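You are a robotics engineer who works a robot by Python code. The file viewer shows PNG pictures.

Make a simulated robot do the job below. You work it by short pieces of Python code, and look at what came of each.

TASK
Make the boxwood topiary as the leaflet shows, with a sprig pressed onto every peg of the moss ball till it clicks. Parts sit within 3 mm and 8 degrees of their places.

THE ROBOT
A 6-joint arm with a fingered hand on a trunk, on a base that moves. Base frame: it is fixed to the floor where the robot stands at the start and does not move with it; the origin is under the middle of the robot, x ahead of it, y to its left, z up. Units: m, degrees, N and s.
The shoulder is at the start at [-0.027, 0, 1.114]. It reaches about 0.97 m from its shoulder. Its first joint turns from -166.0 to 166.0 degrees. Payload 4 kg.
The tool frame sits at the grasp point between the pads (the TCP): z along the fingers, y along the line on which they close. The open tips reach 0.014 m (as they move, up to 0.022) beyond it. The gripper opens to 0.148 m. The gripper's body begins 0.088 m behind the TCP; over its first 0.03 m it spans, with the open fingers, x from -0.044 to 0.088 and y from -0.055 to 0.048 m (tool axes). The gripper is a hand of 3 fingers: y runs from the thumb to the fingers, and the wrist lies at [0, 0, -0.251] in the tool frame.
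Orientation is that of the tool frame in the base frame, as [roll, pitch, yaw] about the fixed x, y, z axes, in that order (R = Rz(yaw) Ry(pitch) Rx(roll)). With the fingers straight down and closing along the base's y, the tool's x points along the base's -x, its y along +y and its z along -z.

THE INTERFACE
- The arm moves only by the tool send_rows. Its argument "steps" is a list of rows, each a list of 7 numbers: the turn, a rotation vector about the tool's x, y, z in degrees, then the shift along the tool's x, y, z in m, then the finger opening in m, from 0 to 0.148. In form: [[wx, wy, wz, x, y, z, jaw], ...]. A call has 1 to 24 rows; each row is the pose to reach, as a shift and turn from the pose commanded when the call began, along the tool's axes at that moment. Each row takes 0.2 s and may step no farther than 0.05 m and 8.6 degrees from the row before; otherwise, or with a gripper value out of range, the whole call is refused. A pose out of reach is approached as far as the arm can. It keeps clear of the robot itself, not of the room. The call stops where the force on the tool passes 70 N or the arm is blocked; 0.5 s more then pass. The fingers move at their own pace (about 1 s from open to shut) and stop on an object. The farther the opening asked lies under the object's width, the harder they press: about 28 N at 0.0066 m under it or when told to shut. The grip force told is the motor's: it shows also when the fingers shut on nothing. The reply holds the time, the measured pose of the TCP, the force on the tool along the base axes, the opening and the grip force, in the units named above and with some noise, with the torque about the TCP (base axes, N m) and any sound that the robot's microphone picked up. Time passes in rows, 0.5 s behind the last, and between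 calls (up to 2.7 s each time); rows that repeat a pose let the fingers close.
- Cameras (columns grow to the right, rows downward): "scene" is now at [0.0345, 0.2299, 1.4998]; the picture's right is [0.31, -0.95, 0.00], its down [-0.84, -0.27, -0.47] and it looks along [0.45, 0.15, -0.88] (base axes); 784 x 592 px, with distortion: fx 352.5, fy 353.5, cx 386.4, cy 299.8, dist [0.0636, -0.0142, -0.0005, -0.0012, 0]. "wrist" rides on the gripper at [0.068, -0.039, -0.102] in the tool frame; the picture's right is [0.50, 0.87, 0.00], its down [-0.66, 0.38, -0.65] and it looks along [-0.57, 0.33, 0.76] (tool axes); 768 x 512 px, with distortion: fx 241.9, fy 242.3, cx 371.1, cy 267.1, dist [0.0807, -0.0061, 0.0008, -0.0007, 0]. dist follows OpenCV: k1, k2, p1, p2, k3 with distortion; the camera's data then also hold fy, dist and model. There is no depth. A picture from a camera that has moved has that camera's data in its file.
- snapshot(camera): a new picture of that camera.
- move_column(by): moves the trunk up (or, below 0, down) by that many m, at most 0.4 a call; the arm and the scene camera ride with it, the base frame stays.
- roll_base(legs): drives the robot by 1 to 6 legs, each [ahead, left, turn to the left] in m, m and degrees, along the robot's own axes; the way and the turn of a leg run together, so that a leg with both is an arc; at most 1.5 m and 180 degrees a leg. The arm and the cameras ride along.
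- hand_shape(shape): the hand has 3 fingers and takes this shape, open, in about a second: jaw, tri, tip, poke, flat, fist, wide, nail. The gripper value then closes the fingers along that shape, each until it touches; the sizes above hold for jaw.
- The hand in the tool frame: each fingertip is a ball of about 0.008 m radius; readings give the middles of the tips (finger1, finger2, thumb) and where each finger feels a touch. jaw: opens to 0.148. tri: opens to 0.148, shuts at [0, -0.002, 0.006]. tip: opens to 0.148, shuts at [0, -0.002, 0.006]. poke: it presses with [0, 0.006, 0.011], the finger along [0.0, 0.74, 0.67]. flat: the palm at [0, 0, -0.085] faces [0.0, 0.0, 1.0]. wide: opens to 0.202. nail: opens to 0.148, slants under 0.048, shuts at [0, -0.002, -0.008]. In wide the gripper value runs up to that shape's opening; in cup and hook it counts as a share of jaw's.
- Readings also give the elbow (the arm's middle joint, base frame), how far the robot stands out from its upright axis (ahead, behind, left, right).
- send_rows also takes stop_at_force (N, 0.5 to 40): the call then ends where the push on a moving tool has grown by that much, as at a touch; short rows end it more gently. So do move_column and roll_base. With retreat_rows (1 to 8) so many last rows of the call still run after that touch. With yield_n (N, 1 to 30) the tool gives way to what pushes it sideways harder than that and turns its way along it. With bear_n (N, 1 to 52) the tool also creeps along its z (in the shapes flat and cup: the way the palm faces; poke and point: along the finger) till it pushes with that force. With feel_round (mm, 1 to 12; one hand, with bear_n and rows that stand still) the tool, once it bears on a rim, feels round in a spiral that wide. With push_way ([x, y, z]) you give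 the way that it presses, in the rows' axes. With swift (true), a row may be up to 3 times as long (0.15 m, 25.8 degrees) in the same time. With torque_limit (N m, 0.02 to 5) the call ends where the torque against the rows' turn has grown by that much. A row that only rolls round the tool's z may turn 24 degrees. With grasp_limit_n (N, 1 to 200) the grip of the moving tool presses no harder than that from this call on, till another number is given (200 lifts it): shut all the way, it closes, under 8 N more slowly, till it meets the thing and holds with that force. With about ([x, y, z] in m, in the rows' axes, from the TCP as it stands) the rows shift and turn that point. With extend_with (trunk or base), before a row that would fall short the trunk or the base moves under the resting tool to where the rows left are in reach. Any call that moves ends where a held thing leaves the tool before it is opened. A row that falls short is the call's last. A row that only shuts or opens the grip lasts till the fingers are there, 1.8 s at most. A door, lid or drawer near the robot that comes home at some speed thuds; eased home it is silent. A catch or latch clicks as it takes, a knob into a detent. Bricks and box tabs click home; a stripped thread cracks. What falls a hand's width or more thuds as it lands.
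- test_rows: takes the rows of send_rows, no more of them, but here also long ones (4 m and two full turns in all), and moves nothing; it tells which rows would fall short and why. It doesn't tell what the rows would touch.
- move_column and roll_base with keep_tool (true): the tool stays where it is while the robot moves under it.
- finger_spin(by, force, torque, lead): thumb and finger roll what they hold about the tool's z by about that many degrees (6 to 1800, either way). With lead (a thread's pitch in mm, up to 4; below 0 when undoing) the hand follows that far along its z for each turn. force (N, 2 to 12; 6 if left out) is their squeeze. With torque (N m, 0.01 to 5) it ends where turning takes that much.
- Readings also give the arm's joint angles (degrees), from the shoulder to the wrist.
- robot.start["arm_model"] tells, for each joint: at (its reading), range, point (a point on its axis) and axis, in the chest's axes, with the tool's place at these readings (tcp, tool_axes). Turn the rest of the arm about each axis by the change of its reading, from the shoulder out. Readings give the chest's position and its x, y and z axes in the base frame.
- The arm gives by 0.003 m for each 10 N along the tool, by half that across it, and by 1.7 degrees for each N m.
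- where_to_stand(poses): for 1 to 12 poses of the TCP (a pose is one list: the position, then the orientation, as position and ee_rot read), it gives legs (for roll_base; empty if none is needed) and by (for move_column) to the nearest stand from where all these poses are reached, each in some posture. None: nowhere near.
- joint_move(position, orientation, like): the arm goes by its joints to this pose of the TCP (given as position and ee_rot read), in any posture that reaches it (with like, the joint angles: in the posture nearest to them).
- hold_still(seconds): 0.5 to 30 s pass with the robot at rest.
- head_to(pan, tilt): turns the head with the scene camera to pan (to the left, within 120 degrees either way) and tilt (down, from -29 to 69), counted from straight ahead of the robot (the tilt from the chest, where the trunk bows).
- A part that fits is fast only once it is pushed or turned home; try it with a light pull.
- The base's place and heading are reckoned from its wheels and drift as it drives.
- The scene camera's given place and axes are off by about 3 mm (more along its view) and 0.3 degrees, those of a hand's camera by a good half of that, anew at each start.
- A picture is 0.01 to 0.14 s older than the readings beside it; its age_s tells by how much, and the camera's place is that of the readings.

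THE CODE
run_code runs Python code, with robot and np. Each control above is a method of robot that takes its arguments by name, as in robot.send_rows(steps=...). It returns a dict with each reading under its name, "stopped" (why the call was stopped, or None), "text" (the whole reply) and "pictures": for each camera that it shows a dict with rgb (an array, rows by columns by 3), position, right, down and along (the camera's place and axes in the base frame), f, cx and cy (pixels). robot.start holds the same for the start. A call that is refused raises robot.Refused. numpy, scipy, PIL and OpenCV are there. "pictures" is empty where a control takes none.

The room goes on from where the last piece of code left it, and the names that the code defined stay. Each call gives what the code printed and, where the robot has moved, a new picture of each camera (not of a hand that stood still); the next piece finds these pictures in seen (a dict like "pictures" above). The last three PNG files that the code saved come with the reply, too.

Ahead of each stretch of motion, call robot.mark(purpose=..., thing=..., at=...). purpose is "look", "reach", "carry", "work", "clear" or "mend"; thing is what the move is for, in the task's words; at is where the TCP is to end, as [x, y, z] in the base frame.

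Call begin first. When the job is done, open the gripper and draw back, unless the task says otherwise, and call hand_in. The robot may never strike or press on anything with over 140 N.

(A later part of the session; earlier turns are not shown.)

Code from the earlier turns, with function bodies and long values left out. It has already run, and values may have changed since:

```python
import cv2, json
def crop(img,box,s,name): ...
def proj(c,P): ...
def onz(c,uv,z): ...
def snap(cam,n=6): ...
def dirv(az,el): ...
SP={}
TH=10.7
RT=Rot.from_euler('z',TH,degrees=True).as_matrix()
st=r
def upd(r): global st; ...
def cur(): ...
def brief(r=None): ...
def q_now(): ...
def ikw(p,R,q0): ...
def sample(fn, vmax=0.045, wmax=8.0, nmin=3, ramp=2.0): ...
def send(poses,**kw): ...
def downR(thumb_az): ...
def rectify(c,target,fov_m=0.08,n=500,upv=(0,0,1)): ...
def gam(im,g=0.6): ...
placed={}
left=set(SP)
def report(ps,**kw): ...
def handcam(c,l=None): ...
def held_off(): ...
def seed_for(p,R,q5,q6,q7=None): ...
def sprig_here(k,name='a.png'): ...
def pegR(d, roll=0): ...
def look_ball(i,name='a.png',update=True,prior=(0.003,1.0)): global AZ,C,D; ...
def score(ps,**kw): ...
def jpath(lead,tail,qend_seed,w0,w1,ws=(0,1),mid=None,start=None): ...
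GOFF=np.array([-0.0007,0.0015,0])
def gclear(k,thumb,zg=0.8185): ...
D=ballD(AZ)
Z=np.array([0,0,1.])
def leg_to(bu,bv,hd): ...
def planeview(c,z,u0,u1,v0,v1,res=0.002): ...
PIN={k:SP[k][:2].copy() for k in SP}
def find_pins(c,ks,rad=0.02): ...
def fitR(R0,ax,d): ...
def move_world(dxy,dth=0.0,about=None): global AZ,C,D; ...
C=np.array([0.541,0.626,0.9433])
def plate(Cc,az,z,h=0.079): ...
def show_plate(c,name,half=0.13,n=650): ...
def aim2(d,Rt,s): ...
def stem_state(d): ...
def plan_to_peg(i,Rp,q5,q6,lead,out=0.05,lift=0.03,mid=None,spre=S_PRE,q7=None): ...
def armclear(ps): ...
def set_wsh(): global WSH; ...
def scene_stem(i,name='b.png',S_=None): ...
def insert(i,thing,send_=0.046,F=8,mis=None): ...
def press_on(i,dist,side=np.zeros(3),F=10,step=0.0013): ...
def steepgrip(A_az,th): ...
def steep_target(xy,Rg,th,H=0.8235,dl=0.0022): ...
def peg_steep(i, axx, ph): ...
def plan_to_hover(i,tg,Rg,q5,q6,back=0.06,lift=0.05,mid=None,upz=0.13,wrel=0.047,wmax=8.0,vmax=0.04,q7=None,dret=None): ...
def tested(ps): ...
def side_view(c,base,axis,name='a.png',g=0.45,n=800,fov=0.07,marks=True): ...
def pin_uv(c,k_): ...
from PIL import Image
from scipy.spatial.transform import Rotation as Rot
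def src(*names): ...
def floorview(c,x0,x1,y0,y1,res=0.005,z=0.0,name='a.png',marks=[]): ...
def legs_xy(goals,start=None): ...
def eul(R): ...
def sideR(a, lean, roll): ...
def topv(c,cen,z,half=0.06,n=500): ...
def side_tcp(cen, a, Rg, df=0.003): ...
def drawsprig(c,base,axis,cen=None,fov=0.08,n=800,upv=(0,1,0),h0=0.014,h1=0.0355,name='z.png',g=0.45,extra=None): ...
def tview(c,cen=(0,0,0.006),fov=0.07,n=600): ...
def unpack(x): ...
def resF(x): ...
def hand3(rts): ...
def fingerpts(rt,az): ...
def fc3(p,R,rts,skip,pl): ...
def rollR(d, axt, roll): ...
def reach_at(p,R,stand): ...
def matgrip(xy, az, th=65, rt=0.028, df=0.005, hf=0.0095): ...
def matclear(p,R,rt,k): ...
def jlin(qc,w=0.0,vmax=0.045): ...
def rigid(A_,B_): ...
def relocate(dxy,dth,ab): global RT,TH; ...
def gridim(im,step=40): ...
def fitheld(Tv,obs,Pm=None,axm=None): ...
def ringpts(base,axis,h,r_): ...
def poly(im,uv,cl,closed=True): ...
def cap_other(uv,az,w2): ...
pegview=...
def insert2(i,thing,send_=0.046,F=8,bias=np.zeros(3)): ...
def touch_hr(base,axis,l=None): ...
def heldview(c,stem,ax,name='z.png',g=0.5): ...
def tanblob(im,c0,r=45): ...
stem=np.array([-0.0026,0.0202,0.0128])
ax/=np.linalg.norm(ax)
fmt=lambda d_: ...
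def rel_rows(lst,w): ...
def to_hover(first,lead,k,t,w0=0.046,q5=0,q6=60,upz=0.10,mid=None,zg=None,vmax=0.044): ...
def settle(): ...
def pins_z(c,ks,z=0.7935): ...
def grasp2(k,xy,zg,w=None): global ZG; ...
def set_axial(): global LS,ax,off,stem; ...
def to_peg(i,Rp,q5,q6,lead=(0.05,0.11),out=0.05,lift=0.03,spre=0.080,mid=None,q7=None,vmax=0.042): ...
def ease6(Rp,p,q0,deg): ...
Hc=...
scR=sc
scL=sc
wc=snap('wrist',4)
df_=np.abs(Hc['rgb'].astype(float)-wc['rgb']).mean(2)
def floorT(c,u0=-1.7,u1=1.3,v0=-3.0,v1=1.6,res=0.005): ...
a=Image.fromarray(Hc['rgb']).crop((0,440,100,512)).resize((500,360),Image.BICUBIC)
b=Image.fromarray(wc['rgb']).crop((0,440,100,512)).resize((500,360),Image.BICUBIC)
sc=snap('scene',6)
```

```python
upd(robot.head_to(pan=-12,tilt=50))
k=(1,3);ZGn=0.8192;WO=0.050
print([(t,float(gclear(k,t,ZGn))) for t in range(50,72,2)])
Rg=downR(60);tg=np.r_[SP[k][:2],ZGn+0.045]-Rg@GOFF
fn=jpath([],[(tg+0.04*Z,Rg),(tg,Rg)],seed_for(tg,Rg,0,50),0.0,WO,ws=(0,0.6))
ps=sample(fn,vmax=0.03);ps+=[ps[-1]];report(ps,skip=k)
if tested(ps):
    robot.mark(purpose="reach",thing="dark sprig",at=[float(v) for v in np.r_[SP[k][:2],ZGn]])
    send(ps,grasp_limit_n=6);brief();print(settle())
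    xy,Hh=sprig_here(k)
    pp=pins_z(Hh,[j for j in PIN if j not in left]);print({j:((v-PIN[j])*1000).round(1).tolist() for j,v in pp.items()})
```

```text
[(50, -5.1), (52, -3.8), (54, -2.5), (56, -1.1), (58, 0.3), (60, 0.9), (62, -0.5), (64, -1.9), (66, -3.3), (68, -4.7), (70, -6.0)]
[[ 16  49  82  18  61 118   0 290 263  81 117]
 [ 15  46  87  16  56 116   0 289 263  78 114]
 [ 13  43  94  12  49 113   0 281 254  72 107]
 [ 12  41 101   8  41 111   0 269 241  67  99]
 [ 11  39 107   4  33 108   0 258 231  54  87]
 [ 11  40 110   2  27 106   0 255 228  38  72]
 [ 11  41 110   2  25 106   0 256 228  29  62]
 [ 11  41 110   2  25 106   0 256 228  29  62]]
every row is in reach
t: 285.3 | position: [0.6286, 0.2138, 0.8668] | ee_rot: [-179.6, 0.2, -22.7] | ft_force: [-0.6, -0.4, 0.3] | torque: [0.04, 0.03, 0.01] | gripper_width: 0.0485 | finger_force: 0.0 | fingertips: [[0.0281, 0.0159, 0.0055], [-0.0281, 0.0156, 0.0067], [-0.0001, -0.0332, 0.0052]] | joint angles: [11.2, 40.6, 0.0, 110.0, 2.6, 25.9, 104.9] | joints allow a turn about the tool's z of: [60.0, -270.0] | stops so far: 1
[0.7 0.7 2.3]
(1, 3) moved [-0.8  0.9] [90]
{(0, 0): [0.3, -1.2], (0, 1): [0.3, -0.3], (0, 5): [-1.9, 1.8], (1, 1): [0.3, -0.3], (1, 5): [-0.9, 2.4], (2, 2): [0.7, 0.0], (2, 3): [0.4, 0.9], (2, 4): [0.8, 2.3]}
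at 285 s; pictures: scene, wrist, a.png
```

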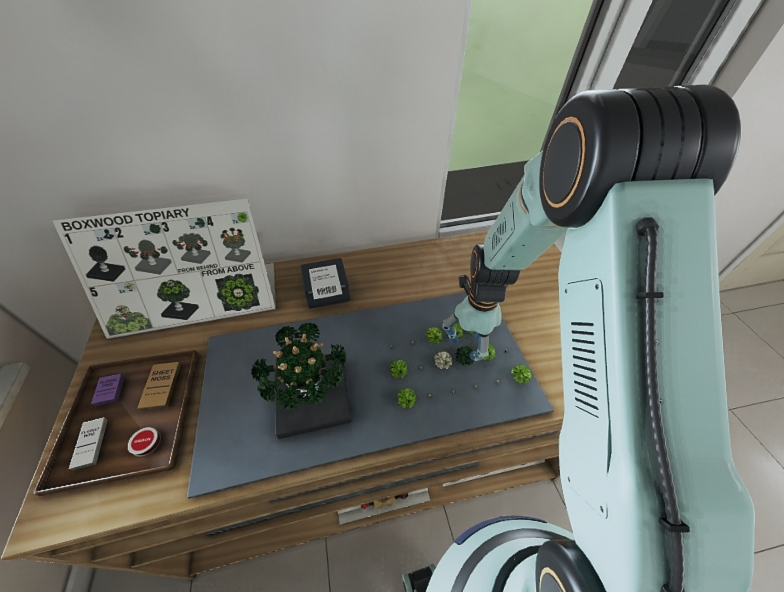

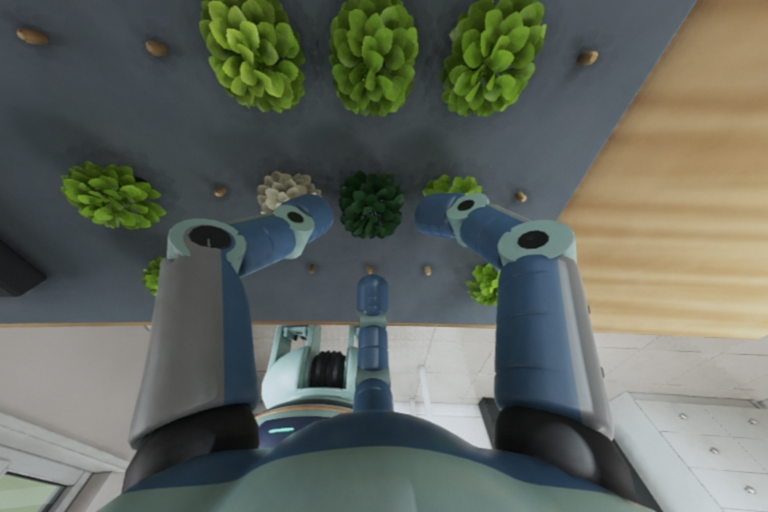

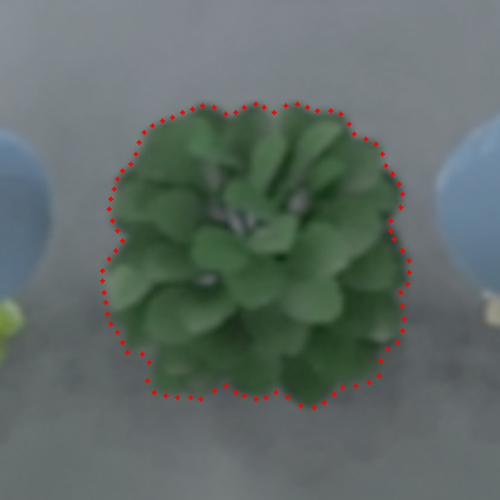

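```python
grasp2(k,0.5*(xy+SP[k][:2]+np.array([-0.0002,0.0008])),0.8185,w=0.050)
if len(st.get('touch',[]))==3: touch_hr(np.r_[xy,0.7889],Z)
Hg=handcam(snap('wrist',4));Lg=dict(st)
set_axial();print(stem)
for roll in (86,88,90,146,148,150,152):
    Rp0=pegR(D[6],roll);q6s=seed_for(aim2(D[6],Rp0,0.06),Rp0,61,112);Rp=ease6(Rp0,aim2(D[6],Rp0,0.06),q6s,1.0)
    print(roll,[float(ikw(aim2(D[6],Rp,s),Rp,q6s)[0].round(1)[4]) for s in (0.046,0.06,0.072,0.085)],fmt(fc3(aim2(D[6],Rp,0.05),Rp,(0.0245,)*3,6,placed))['core'],fmt(fc3(aim2(D[6],Rp,0.05),Rp,(0.0285,)*3,6,placed))['core'])
```

```text
t: 287.8 | position: [0.6263, 0.2179, 0.8194] | ee_rot: [180.0, 0.0, -22.8] | ft_force: [0.1, 0.1, -0.6] | torque: [0.03, -0.02, 0.01] | gripper_width: 0.0351 | finger_force: 4.0 | fingertips: [[0.0237, 0.0131, 0.0053], [-0.0232, 0.0132, 0.0055], [-0.0001, -0.0243, 0.0063]] | touch: [[0.0186, 0.0113, 0.0059], [-0.0171, 0.0115, 0.006], [0.0016, -0.0178, 0.006]] | joint angles: [10.6, 46.8, 0.0, 108.7, 1.6, 20.9, 106.5] | joints allow a turn about the tool's z of: [60.0, -280.0] | stops so far: 1
off [0.0004 0.002 ] (array([0.0002, 0.0018]), np.float64(0.026067482285877845)) (array([0.0007, 0.0022]), np.float64(0.020062426705884817)) settle [ 0.3 -0.4  2.2]
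   touch h,r 24.6 19.8  tip h,r 25.2 25.2
   touch h,r 24.5 19.9  tip h,r 25.0 26.1
   touch h,r 24.5 20.6  tip h,r 24.2 27.1
[0.0004 0.002  0.0305]
86 [109.4, 111.0, 112.4, 114.0] (1.0, 7) (-1.0, 7)
88 [109.4, 111.0, 112.4, 114.1] (1.2, 5) (-0.3, 7)
90 [109.4, 111.0, 112.4, 114.1] (0.6, 5) (-1.0, 5)
146 [109.5, 111.1, 112.5, 114.2] (1.7, 5) (-0.0, 5)
148 [109.5, 111.1, 112.6, 114.2] (2.4, 5) (0.8, 5)
150 [109.5, 111.1, 112.6, 114.2] (1.6, 7) (0.3, 7)
152 [109.5, 111.1, 112.6, 114.2] (0.9, 7) (-0.6, 7)
at 288 s; pictures: scene, wrist
```

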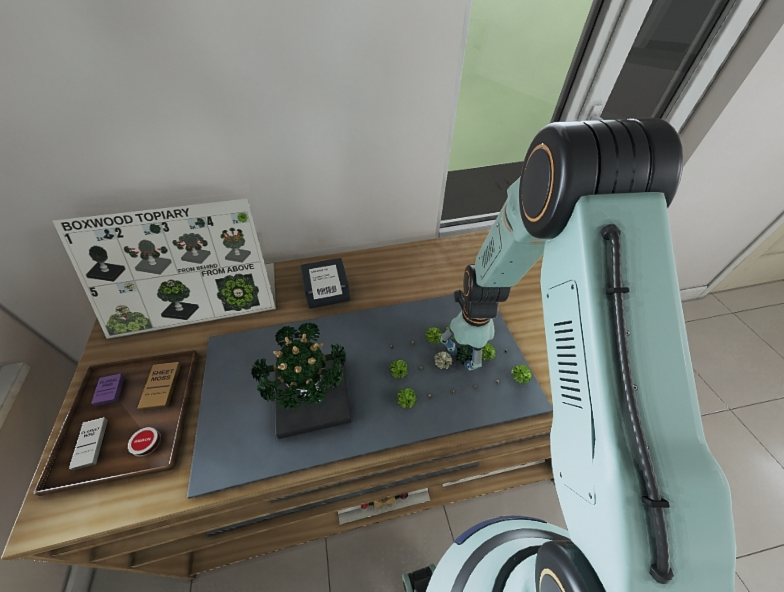

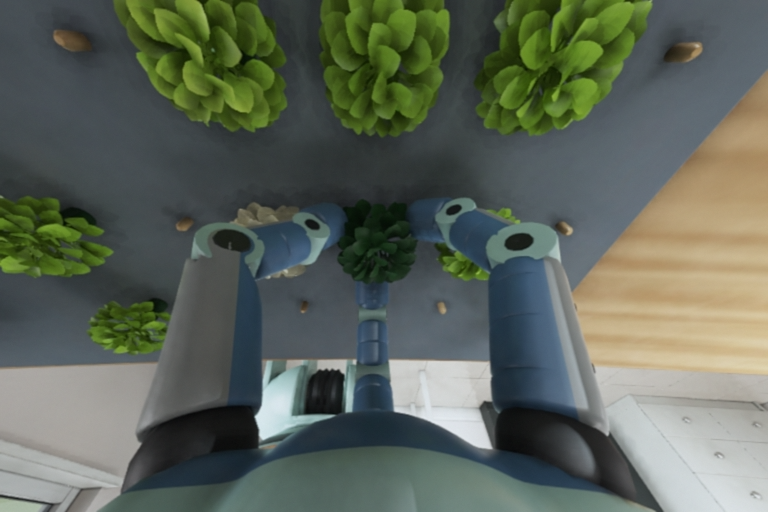

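```python
Rp0=pegR(D[6],148);q6s=seed_for(aim2(D[6],Rp0,0.06),Rp0,61,112);Rp=ease6(Rp0,aim2(D[6],Rp0,0.06),q6s,1.0)
p0,R0=cur();d=D[6];pre=aim2(d,Rp,0.076)
first=[(p0+0.004*Z,R0,0.0),(p0+0.014*Z,R0,0.0),(p0+0.032*Z,R0,0.0)];q1,e=ikw(first[-1][0],R0,q_now())
Rq=ease6(Rp,pre,q6s,7.0)
fn=jpath([(p0+h*Z,R0) for h in (0.07,0.12)],[(pre+0.04*d+0.03*Z,Rq),(pre+0.018*d,ease6(Rp,pre,q6s,2.0)),(pre,Rp)],q6s,0,0,start=(first[-1][0],R0,q1))
ps=first+sample(fn,vmax=0.04,wmax=8.0,ramp=2.0);ps+=[ps[-1]]
print(score(ps,held=True),armclear(ps).min(0))
if tested(ps) and score(ps,held=True)['jm']>1:
    robot.mark(purpose="carry",thing="dark sprig to a rear peg of the lower ring",at=[float(v) for v in pre])
    send(ps,grasp_limit_n=8);brief()
    if len(st.get('touch',[]))==3:
        print(settle(),held_off())
        set_axial();Hc=look_ball(6,'a.png');print(stem_state(D[6]))
        sc=snap('scene',8);pegview(sc,6,'y.png',fov=0.12);
```

```text
{'n': 19, 'jm': np.float64(2.0), 'step': np.float64(10.2), 'ball': 18, 'pl': 17, 'sp': 26, 'err': np.float64(0.0)} [ 59. 171.  70.]
every row is in reach
t: 292.4 | position: [0.6412, 0.5121, 0.9452] | ee_rot: [-96.3, 58.1, 36.8] | ft_force: [0.4, -0.6, 0.1] | torque: [0.04, 0.02, 0.02] | gripper_width: 0.0345 | finger_force: 5.2 | fingertips: [[0.0232, 0.0143, 0.0046], [-0.0214, 0.0133, 0.0059], [0.0002, -0.0227, 0.0061]] | touch: [[0.0176, 0.0121, 0.0044], [-0.0167, 0.012, 0.006], [0.0003, -0.0175, 0.0057]] | joint angles: [-0.2, 80.9, 0.0, 48.7, 61.0, 113.0, 98.0] | joints allow a turn about the tool's z of: [70.0, -270.0] | stops so far: 1
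[ 0.8 -0.8  0.8] [0.0009 0.0023]
ball [ 0.5689  0.59    0.9421 96.5635] rms 0.68 {6: 0, 14: 0, 15: 29, 16: 0}
ball [ 0.5687  0.5902  0.9424 96.4685] rms 0.35 {6: 0, 14: 0, 15: 26, 16: 0}
dC [0.4 0.4 1.8] dAZ -0.07
(76.1, array([3. , 2.5, 0.1]), 1.2)
at 293 s; pictures: scene, wrist, a.png, y.png
```

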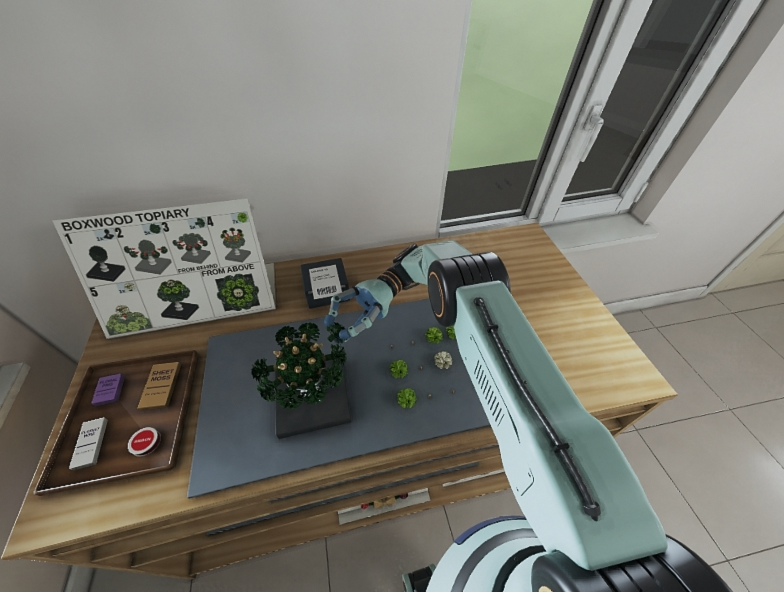

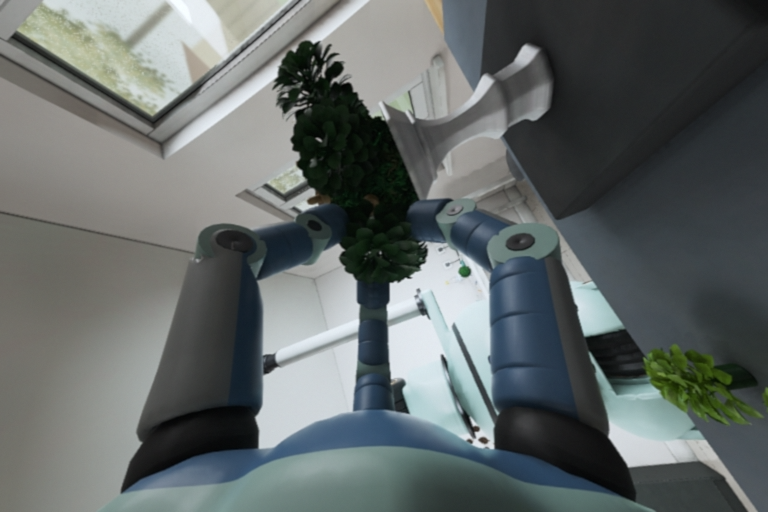

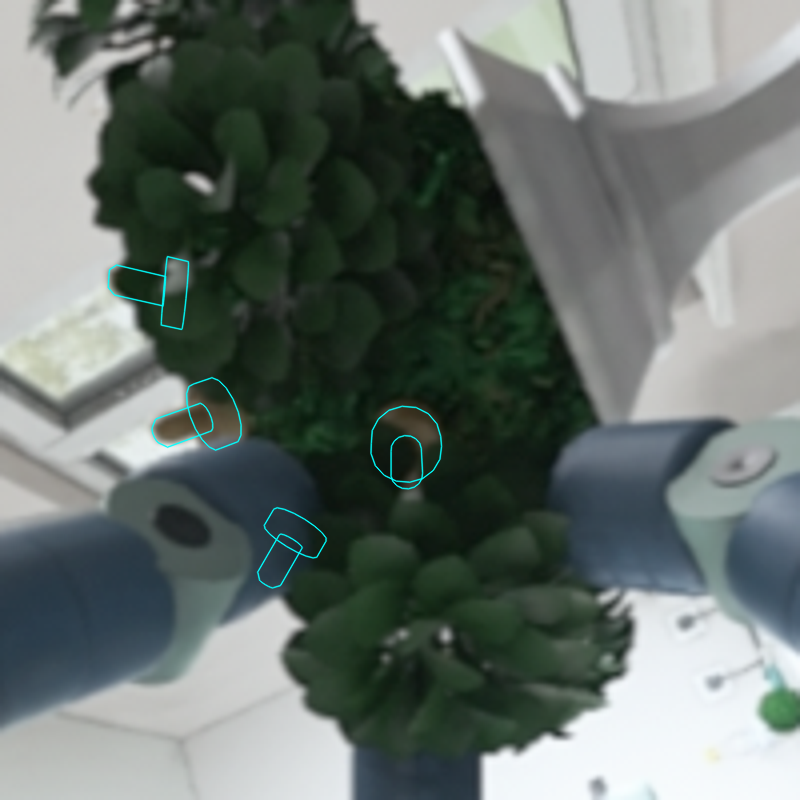

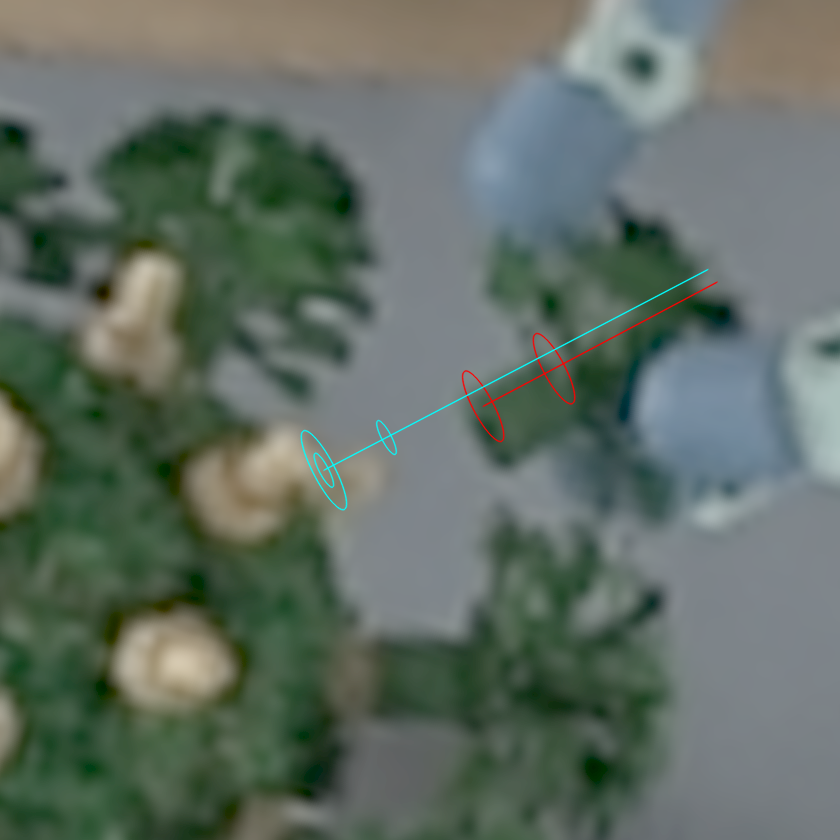

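```python
Hn=handcam(snap('wrist',8))
a,Ta,Ua=tview(Hg,fov=0.064,n=640);b,Tb,Ub=tview(Hn,fov=0.064,n=640)
Image.fromarray(np.hstack([gridim(gam(a,0.45)),gridim(gam(b,0.45))])).save('z.png')
im,TS,US=rectify(sc,C+0.066*D[6],0.12,840,upv=Z);im=gam(im,0.5).copy()
for j in (17,16,15,14,13,6):
    for h,r_ in ((0.05,0.0063),(0.046,0.0063),(0.0604,0.0027)): poly(im,TS(ringpts(C,D[j],h,r_)),(0,255,255))
for h in (0.05,0.062): poly(im,TS(ringpts(C,D[5],h,0.0057)),(0,255,255))
p,Rr=cur()
for h in (0,0.012): poly(im,TS(ringpts(p+Rr@stem,Rr@ax,h,0.0057)),(255,0,0))
for t in st['fingertips']:
    q=TS(p+Rr@np.array(t))[0];cv2.circle(im,(int(q[0]),int(q[1])),56,(255,255,0),1)
Image.fromarray(im).resize((1260,1260),Image.BICUBIC).save('y.png')
```

```text
at 293 s; pictures: z.png, y.png
```

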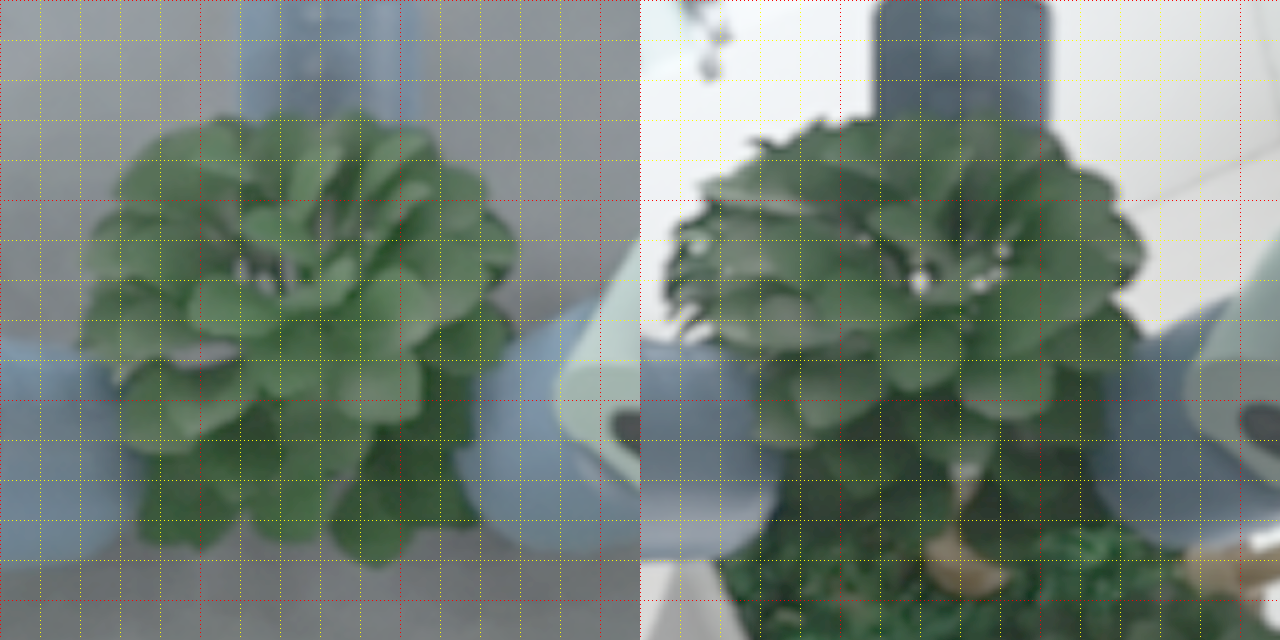

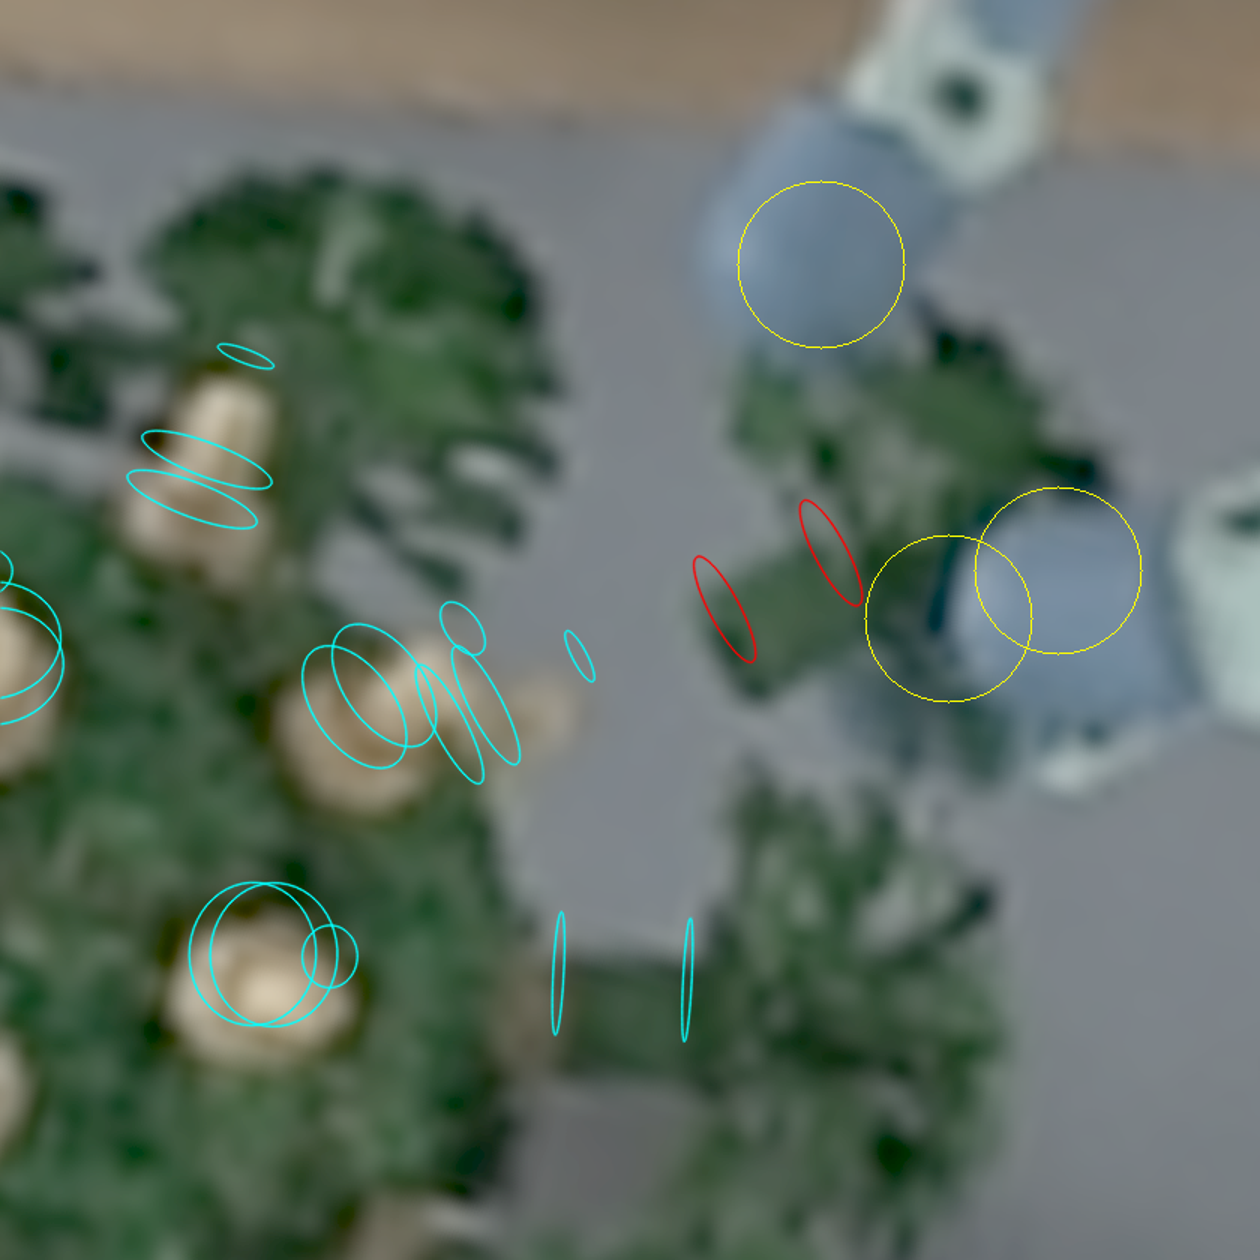

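```python
ok=insert2(6,'dark sprig',F=7,send_=0.045);print(ok)
sc=snap('scene',8);pegview(sc,6,'y.png',fov=0.12);
```

```text
t: 296.4 | position: [0.625, 0.5312, 0.9468] | ee_rot: [-94.4, 57.8, 38.4] | ft_force: [1.9, -1.8, 0.3] | torque: [-0.02, 0.0, 0.02] | gripper_width: 0.0354 | finger_force: 8.0 | fingertips: [[0.0232, 0.0143, 0.0046], [-0.0214, 0.0133, 0.0059], [-0.0001, -0.0231, 0.0045]] | touch: [[0.0176, 0.0131, 0.0049], [-0.0171, 0.0123, 0.0065], [0.0011, -0.0167, 0.0051]] | joint angles: [-2.1, 78.4, 0.0, 54.9, 61.9, 110.7, 95.0] | joints allow a turn about the tool's z of: [70.0, -260.0] | heard: snap | stops so far: 1 | stopped in row 16: the force on the tool changed by as much as was asked; the commanded pose now lies on the row's line, as far along as the tool got
stem (51.1, array([0.9, 0.1, 0. ]), 0.4) axial 2.6 side (world) [0.1 0.1 0.2]
True
at 297 s; pictures: scene, wrist, y.png
```

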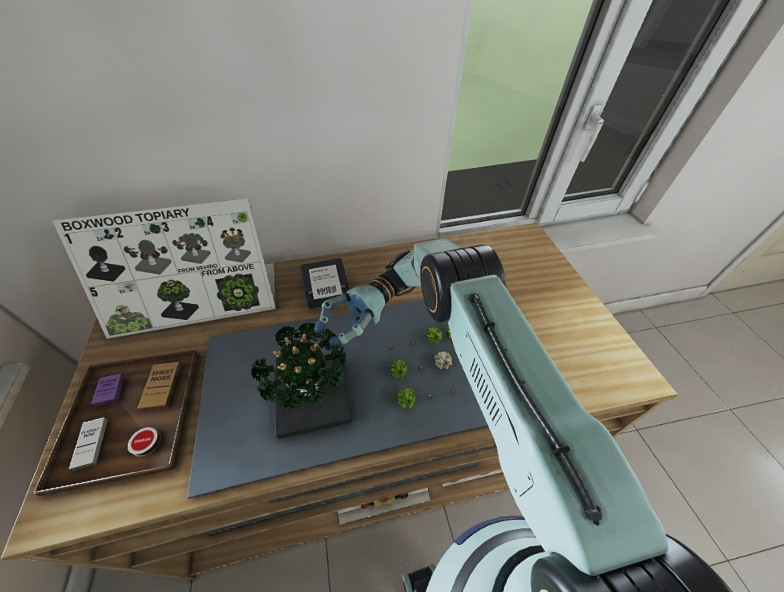

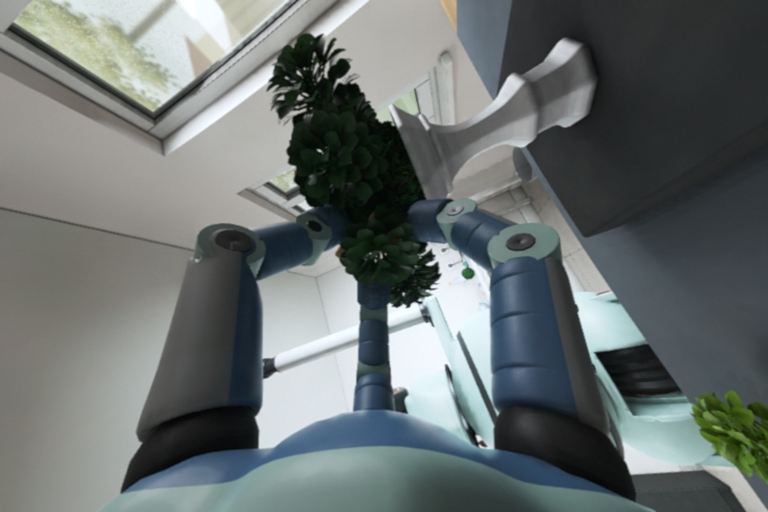

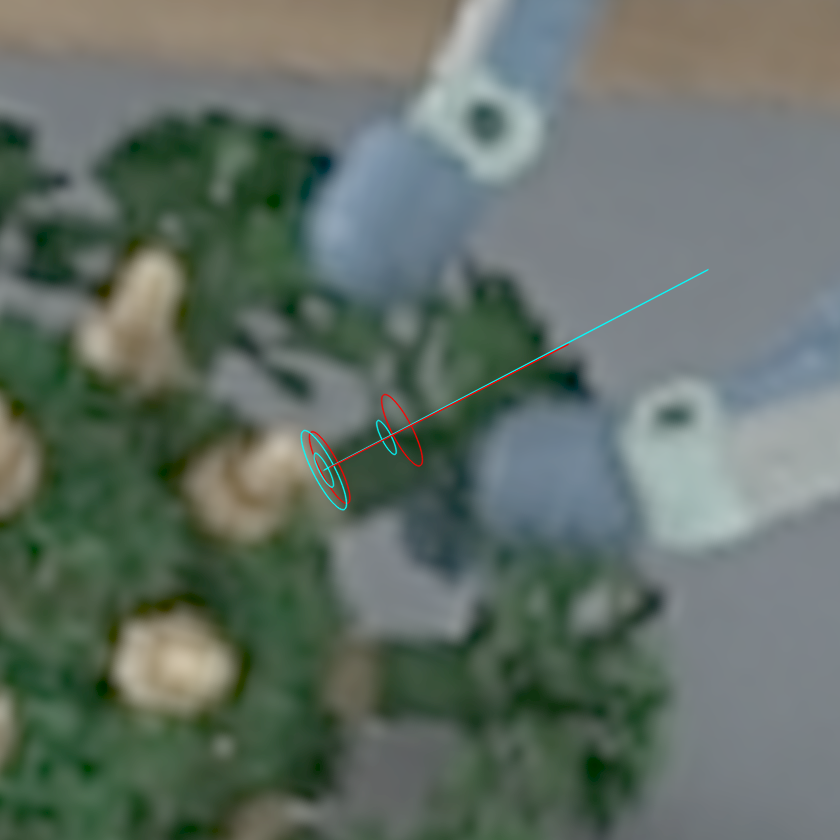

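```python
placed[6]=C+0.073*D[6];d=D[6];p0,R0=cur()
def W(u,v,z): return RT@(np.array([u,v,z])-WSH)
Rl=Rot.from_rotvec(np.radians(22)*np.cross(-Z,dirv(280+TH,0))).as_matrix()@downR(340);pl_=W(0.42,-0.33,1.05)
qn=q_now();ql=seed_for(pl_,Rl,0,40);print(ql)
first=[(p0,R0,0.044),(p0+0.006*d,R0,0.044),(p0+0.016*d,R0,0.044),(p0+0.028*d,ease6(R0,p0,qn,2.0),0.046)]
p1,R1,_=first[-1];q1,e=ikw(p1,R1,qn)
fn=jpath([(p1+0.025*d+0.02*Z,ease6(R0,p0,qn,9.0)),(p1+0.05*d+0.08*Z,ease6(R0,p0,qn,22.0))],[(pl_,Rl)],ql,0.046,0.052,start=(p1,R1,q1))
ps=first+sample(fn,vmax=0.048,wmax=8.3,ramp=1.2)
print(len(ps));report(ps);print(armclear(ps).min(0))
```

```text
[ 65.9323  29.4034  98.427   -3.219   29.2394 135.7348]
24
[[ -2  79  54  62 111  95   0  13   0 110  84]
 [ -2  79  53  62 112  96   0  19   1 109  84]
 [ -1  80  50  62 113  97   0  28   3 107  85]
 [  0  80  50  61 112  97   0  39  12 104  86]
 [  2  76  55  60 109  97   0  52  26 106  99]
 [  5  69  64  58 104  98   0  77  51 104 120]
 [  9  62  73  55  99 100   0 107  80 109 137]
 [ 13  56  81  51  94 102   0 139 113 124 152]
 [ 17  50  87  48  89 104   0 175 149 131 167]
 [ 21  45  92  44  85 106   0 214 187 144 180]
 [ 25  40  97  41  80 108   0 255 228 158 193]
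 [ 29  36 100  37  76 110   0 297 269 169 200]
 [ 34  32 103  33  71 112   0 336 309 174 207]
 [ 37  29 105  30  67 115   0 377 349 177 213]
 [ 41  26 106  26  63 117   0 418 390 183 218]
 [ 45  25 107  23  59 119   0 459 432 197 224]
 [ 48  23 107  19  55 121   0 495 468 215 229]
 [ 51  23 107  16  50 124   0 531 504 229 234]
 [ 54  23 107  12  46 126   0 568 542 250 238]
 [ 57  24 105   9  42 128   0 607 580 276 240]
 [ 60  25 104   5  39 130   0 646 619 307 239]
 [ 62  26 102   2  35 133   0 687 660 337 237]
 [ 65  28 100  -2  31 135   0 724 697 362 236]
 [ 66  29  98  -3  29 136   0 743 716 376 236]]
[ 59. 155.  67.]
at 297 s; pictures: none, as the robot has not moved
```

```python
if tested(ps):
    robot.mark(purpose="mend",thing="second fallen dark sprig",at=[float(v) for v in pl_])
    send(ps,grasp_limit_n=3);brief()
    wc=snap('wrist',4);Image.fromarray(gam(wc['rgb'],0.7)).resize((1536,1024),Image.LANCZOS).save('z.png')
```

```text
every row is in reach
t: 302.8 | position: [0.4489, -0.2754, 1.0522] | ee_rot: [-168.2, -18.9, -104.8] | ft_force: [1.0, 0.5, -0.2] | torque: [0.0, 0.02, 0.02] | gripper_width: 0.0512 | finger_force: 0.1 | fingertips: [[0.029, 0.0157, 0.0062], [-0.0282, 0.017, 0.0063], [0.0, -0.0341, 0.0055]] | joint angles: [65.9, 29.0, 0.0, 98.6, -2.8, 29.3, 135.4] | joints allow a turn about the tool's z of: [30.0, -300.0] | stops so far: 1
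at 303 s; pictures: scene, wrist, z.png
```

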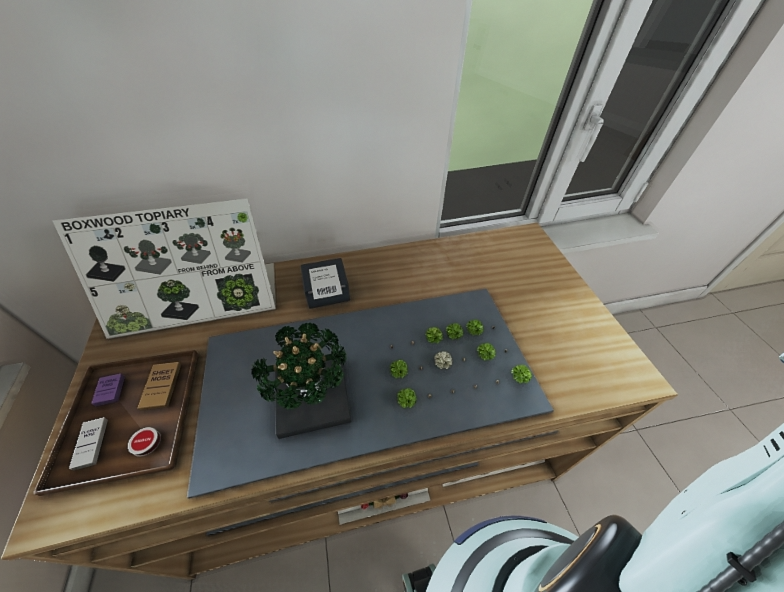

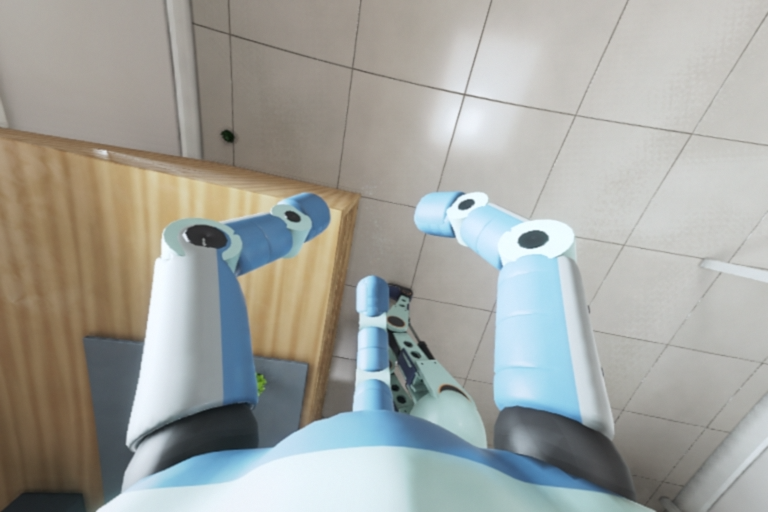

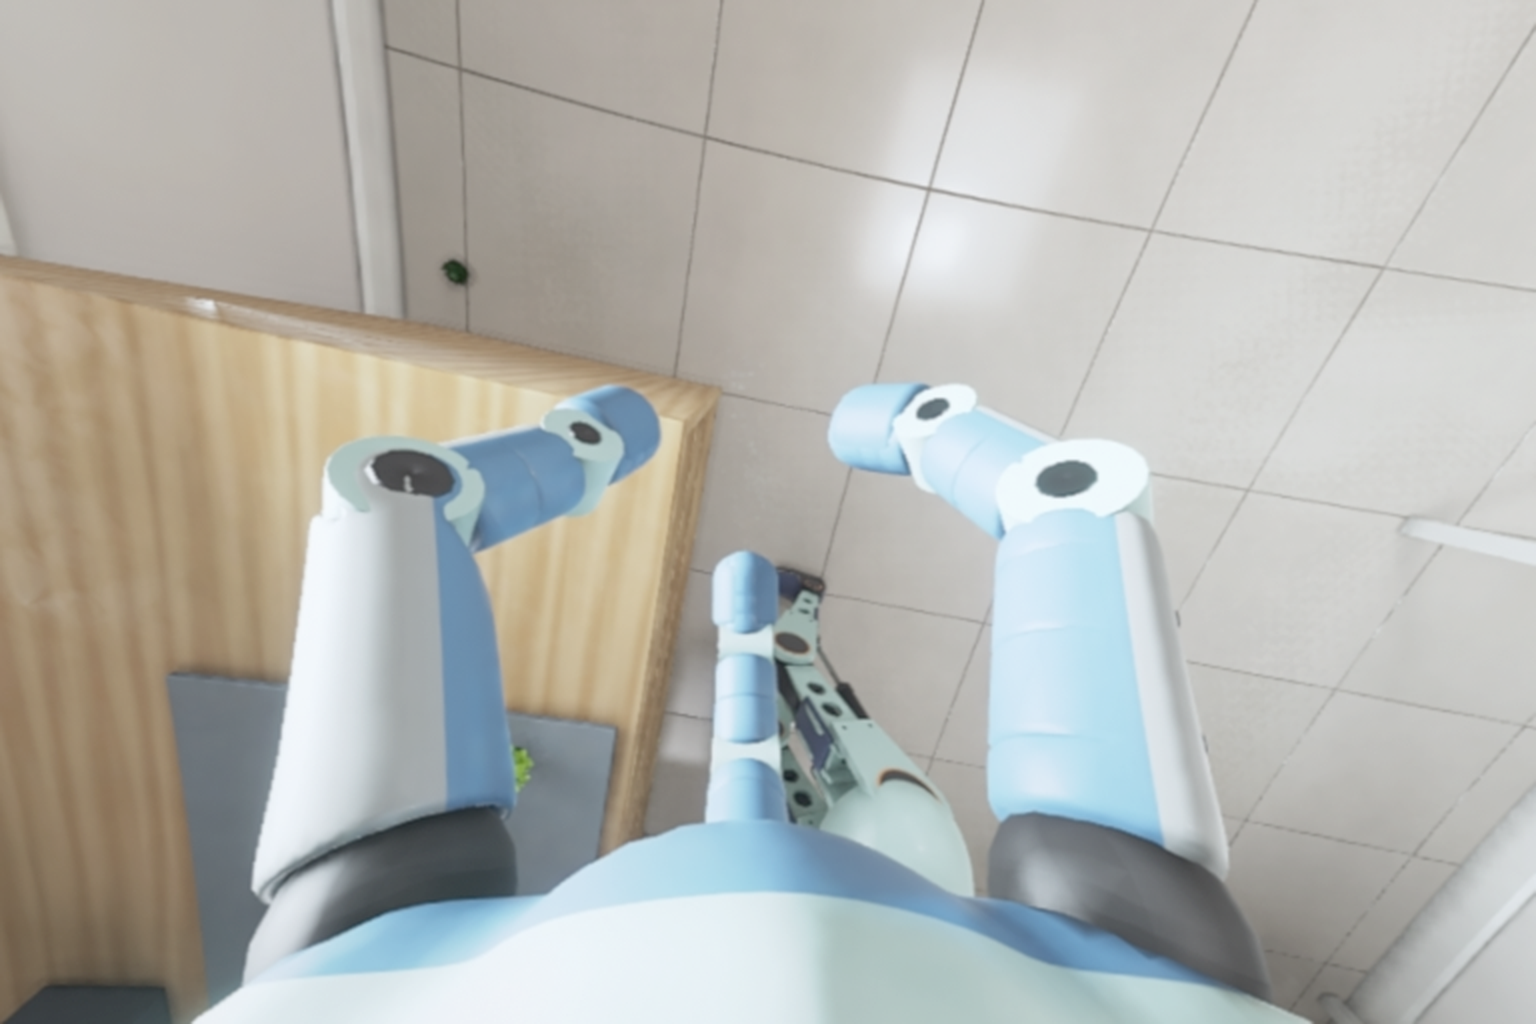

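```python
wc=handcam(snap('wrist',10));T_=lambda P:(P@RT+WSH).round(3)
F2=onz(wc,(227.5,135.7),0.02);print('sprig',F2,T_(F2))
for n_,px_ in dict(skirt_a=(193,23),skirt_b=(202,158),end_a=(203,159),end_b=(359,194)).items(): print(n_,T_(onz(wc,px_,0.0)))
def floorT2(c,cen,half,n=800,z=0.0):
    g=np.linspace(-half,half,n);U_,V_=np.meshgrid(g,g);P=np.array(cen)*[1,1,0]+(-V_[...,None])*RT[:,0]+(-U_[...,None])*RT[:,1]+z*Z
    uv=proj(c,P.reshape(-1,3)).reshape(n,n,2).astype(np.float32);return cv2.remap(c['rgb'],uv[...,0],uv[...,1],cv2.INTER_CUBIC)
Image.fromarray(np.hstack([gam(floorT2(wc,F2,0.4,600),0.7),gam(floorT2(wc,F2,0.06,600,0.02),0.5)])).save('z.png');print(T_(wc['position']))
sc=snap('scene',4)
for n_,px_,z in (('sill corner',(655,236),0.75),('table back right',(538,223),0.785),('table front right',(677,395),0.785),('skirt',(640,309),0),('skirt',(708,295),0)): print(n_,T_(onz(sc,px_,z)))
crop(gam(sc['rgb'],0.7),(500,150,784,420),4,'y.png')
```

```text
sprig [ 1.0831 -0.3018  0.02  ] [ 1.046 -0.436  0.02 ]
skirt_a [ 1.153 -0.769  0.   ]
skirt_b [ 1.164 -0.33   0.   ]
end_a [ 1.16  -0.326  0.   ]
end_b [ 0.481 -0.312  0.   ]
[ 0.426 -0.363  1.177]
sill corner [ 0.983 -0.701  0.75 ]
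table back right [ 1.109 -0.322  0.785]
table front right [ 0.458 -0.309  0.785]
skirt [ 1.14  -1.231 -0.   ]
skirt [ 1.142 -1.657  0.   ]
at 303 s; pictures: z.png, y.png
```

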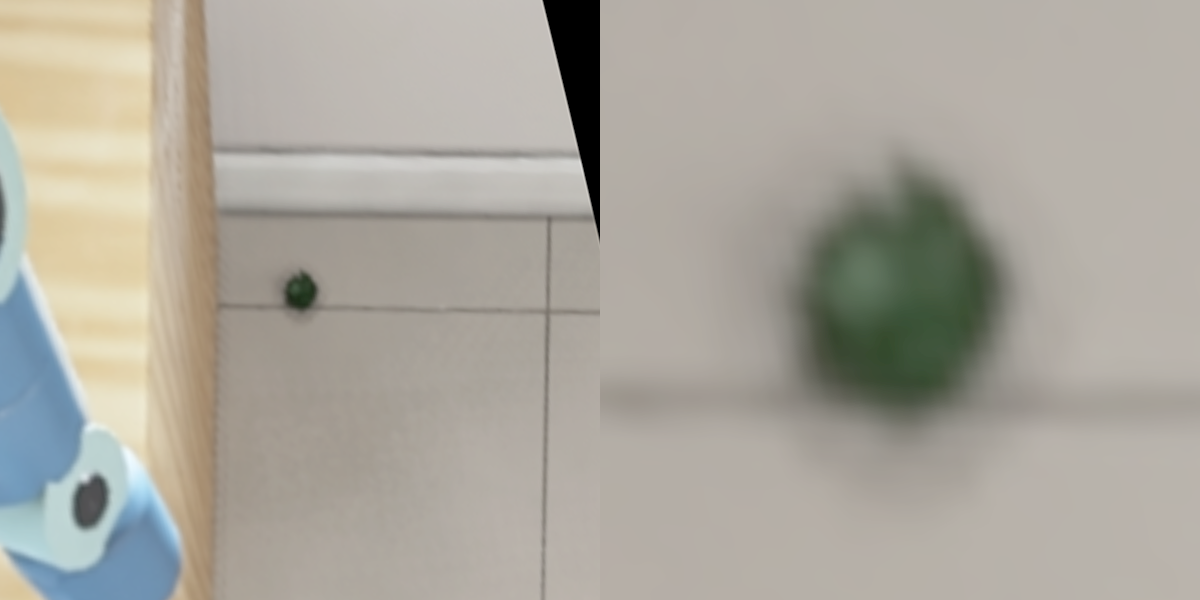

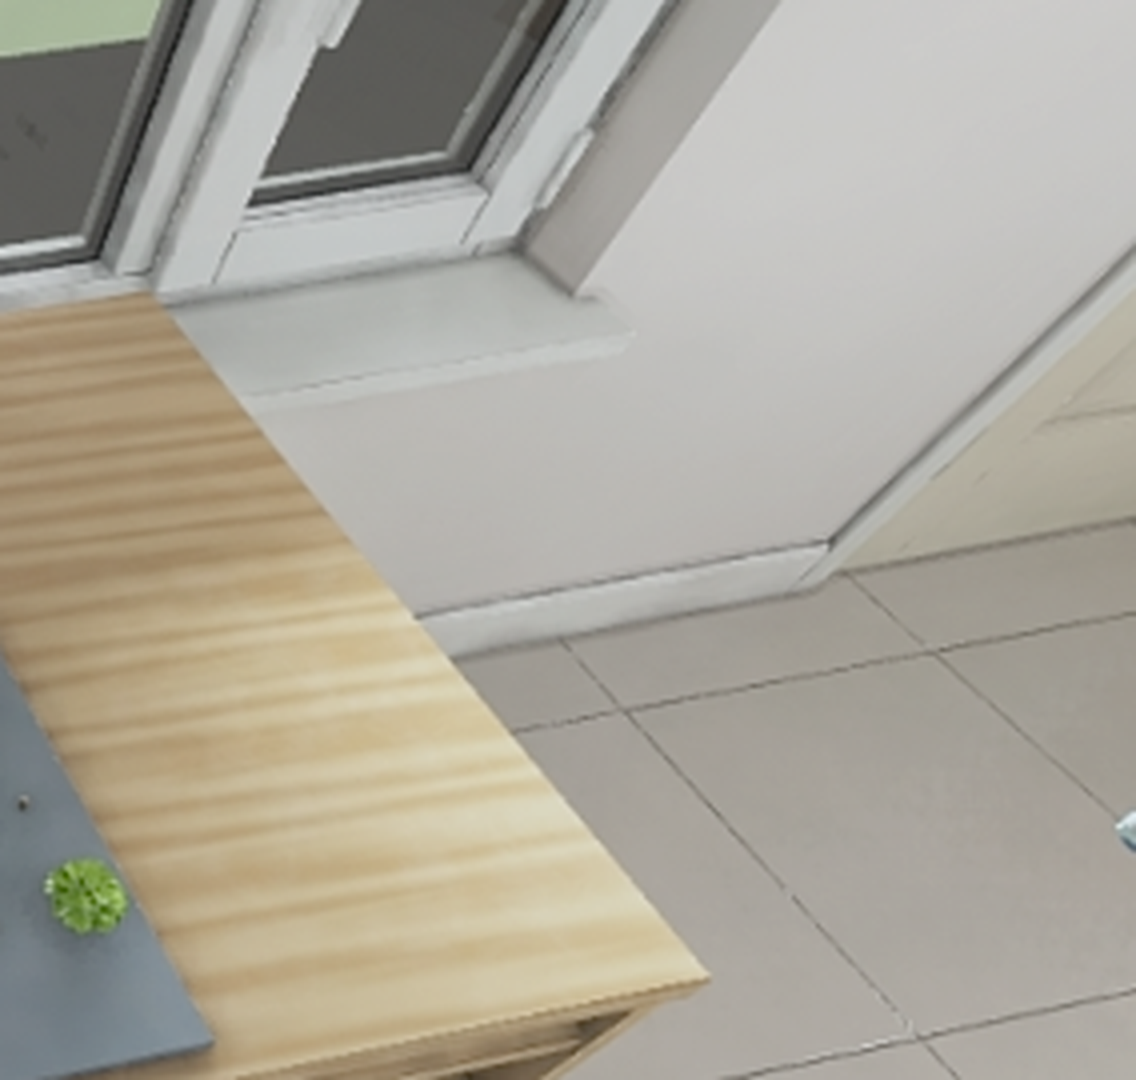

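```python
g1,g2=W(0.08,-0.45,0),W(0.40,-1.06,0)
L=legs_xy([(g1[0],g1[1],TH+3),(g2[0],g2[1],TH+15)]);print(L)
robot.mark(purpose="mend",thing="second fallen dark sprig",at=[float(F2[0]),float(F2[1]),0.025])
upd(robot.roll_base(legs=L));print(st['text'])
print(T_(np.r_[st['robot x, y, heading'][:2],0]),st['robot x, y, heading'][2]-TH)
if st['stopped'] is None:
    upd(robot.move_column(by=-0.317));print(st['text'])
```

```text
[[-0.13531167974265046, -0.6823213867709292, 4.120319724806194], [0.22103901787100413, -0.6537431108352924, 12.000000000000002]]
t: 315.3
position: [0.9049, -1.4319, 1.0522]
ee_rot: [-168.4, -19.0, -90.0]
ft_force: [0.2, -0.3, 0.0]
torque: [0.07, 0.0, -0.02]
gripper_width: 0.0512
finger_force: 0.0
shape: jaw
fingertips: [[0.029, 0.0157, 0.0062], [-0.0282, 0.017, 0.0063], [0.0, -0.0341, 0.0055]]
joint angles: [65.9, 29.0, 0.0, 98.5, -2.8, 29.4, 135.4]
elbow: [0.6539, -1.1368, 1.4752]
trunk travel left (down, up): [-0.318, -0.001]
robot x, y, heading: [0.4912, -0.988, 20.4]
stands out: [0.3, 0.26, 0.347, 0.616]
chest position: [0.4586, -0.9997, 1.1726]
chest axes: [[0.9352, 0.3482, -0.0638], [-0.3489, 0.9372, 0.0005], [0.06, 0.0217, 0.998]]
head pan, tilt: [-11.9, 50.0]
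stops so far: 1
[ 0.373 -1.042  0.   ] 13.179680275193805
t: 319.7
position: [0.903, -1.4311, 0.7366]
ee_rot: [-168.3, -19.0, -90.0]
ft_force: [-0.7, -0.2, 0.5]
torque: [-0.01, 0.01, -0.03]
gripper_width: 0.0512
finger_force: 0.1
shape: jaw
fingertips: [[0.029, 0.0157, 0.0062], [-0.0282, 0.017, 0.0063], [0.0, -0.0341, 0.0055]]
joint angles: [68.0, 24.9, 0.0, 97.9, 16.1, 30.8, 121.2]
elbow: [0.68, -1.1067, 1.1498]
trunk travel left (down, up): [-0.001, 0.316]
robot x, y, heading: [0.4912, -0.9879, 20.4]
stands out: [0.301, 0.307, 0.348, 0.614]
chest position: [0.4529, -1.0029, 0.8576]
chest axes: [[0.9092, 0.3384, -0.2424], [-0.3488, 0.9372, 0.0], [0.2272, 0.0846, 0.9702]]
head pan, tilt: [-11.9, 50.0]
stops so far: 1
at 320 s; pictures: scene, wrist
```

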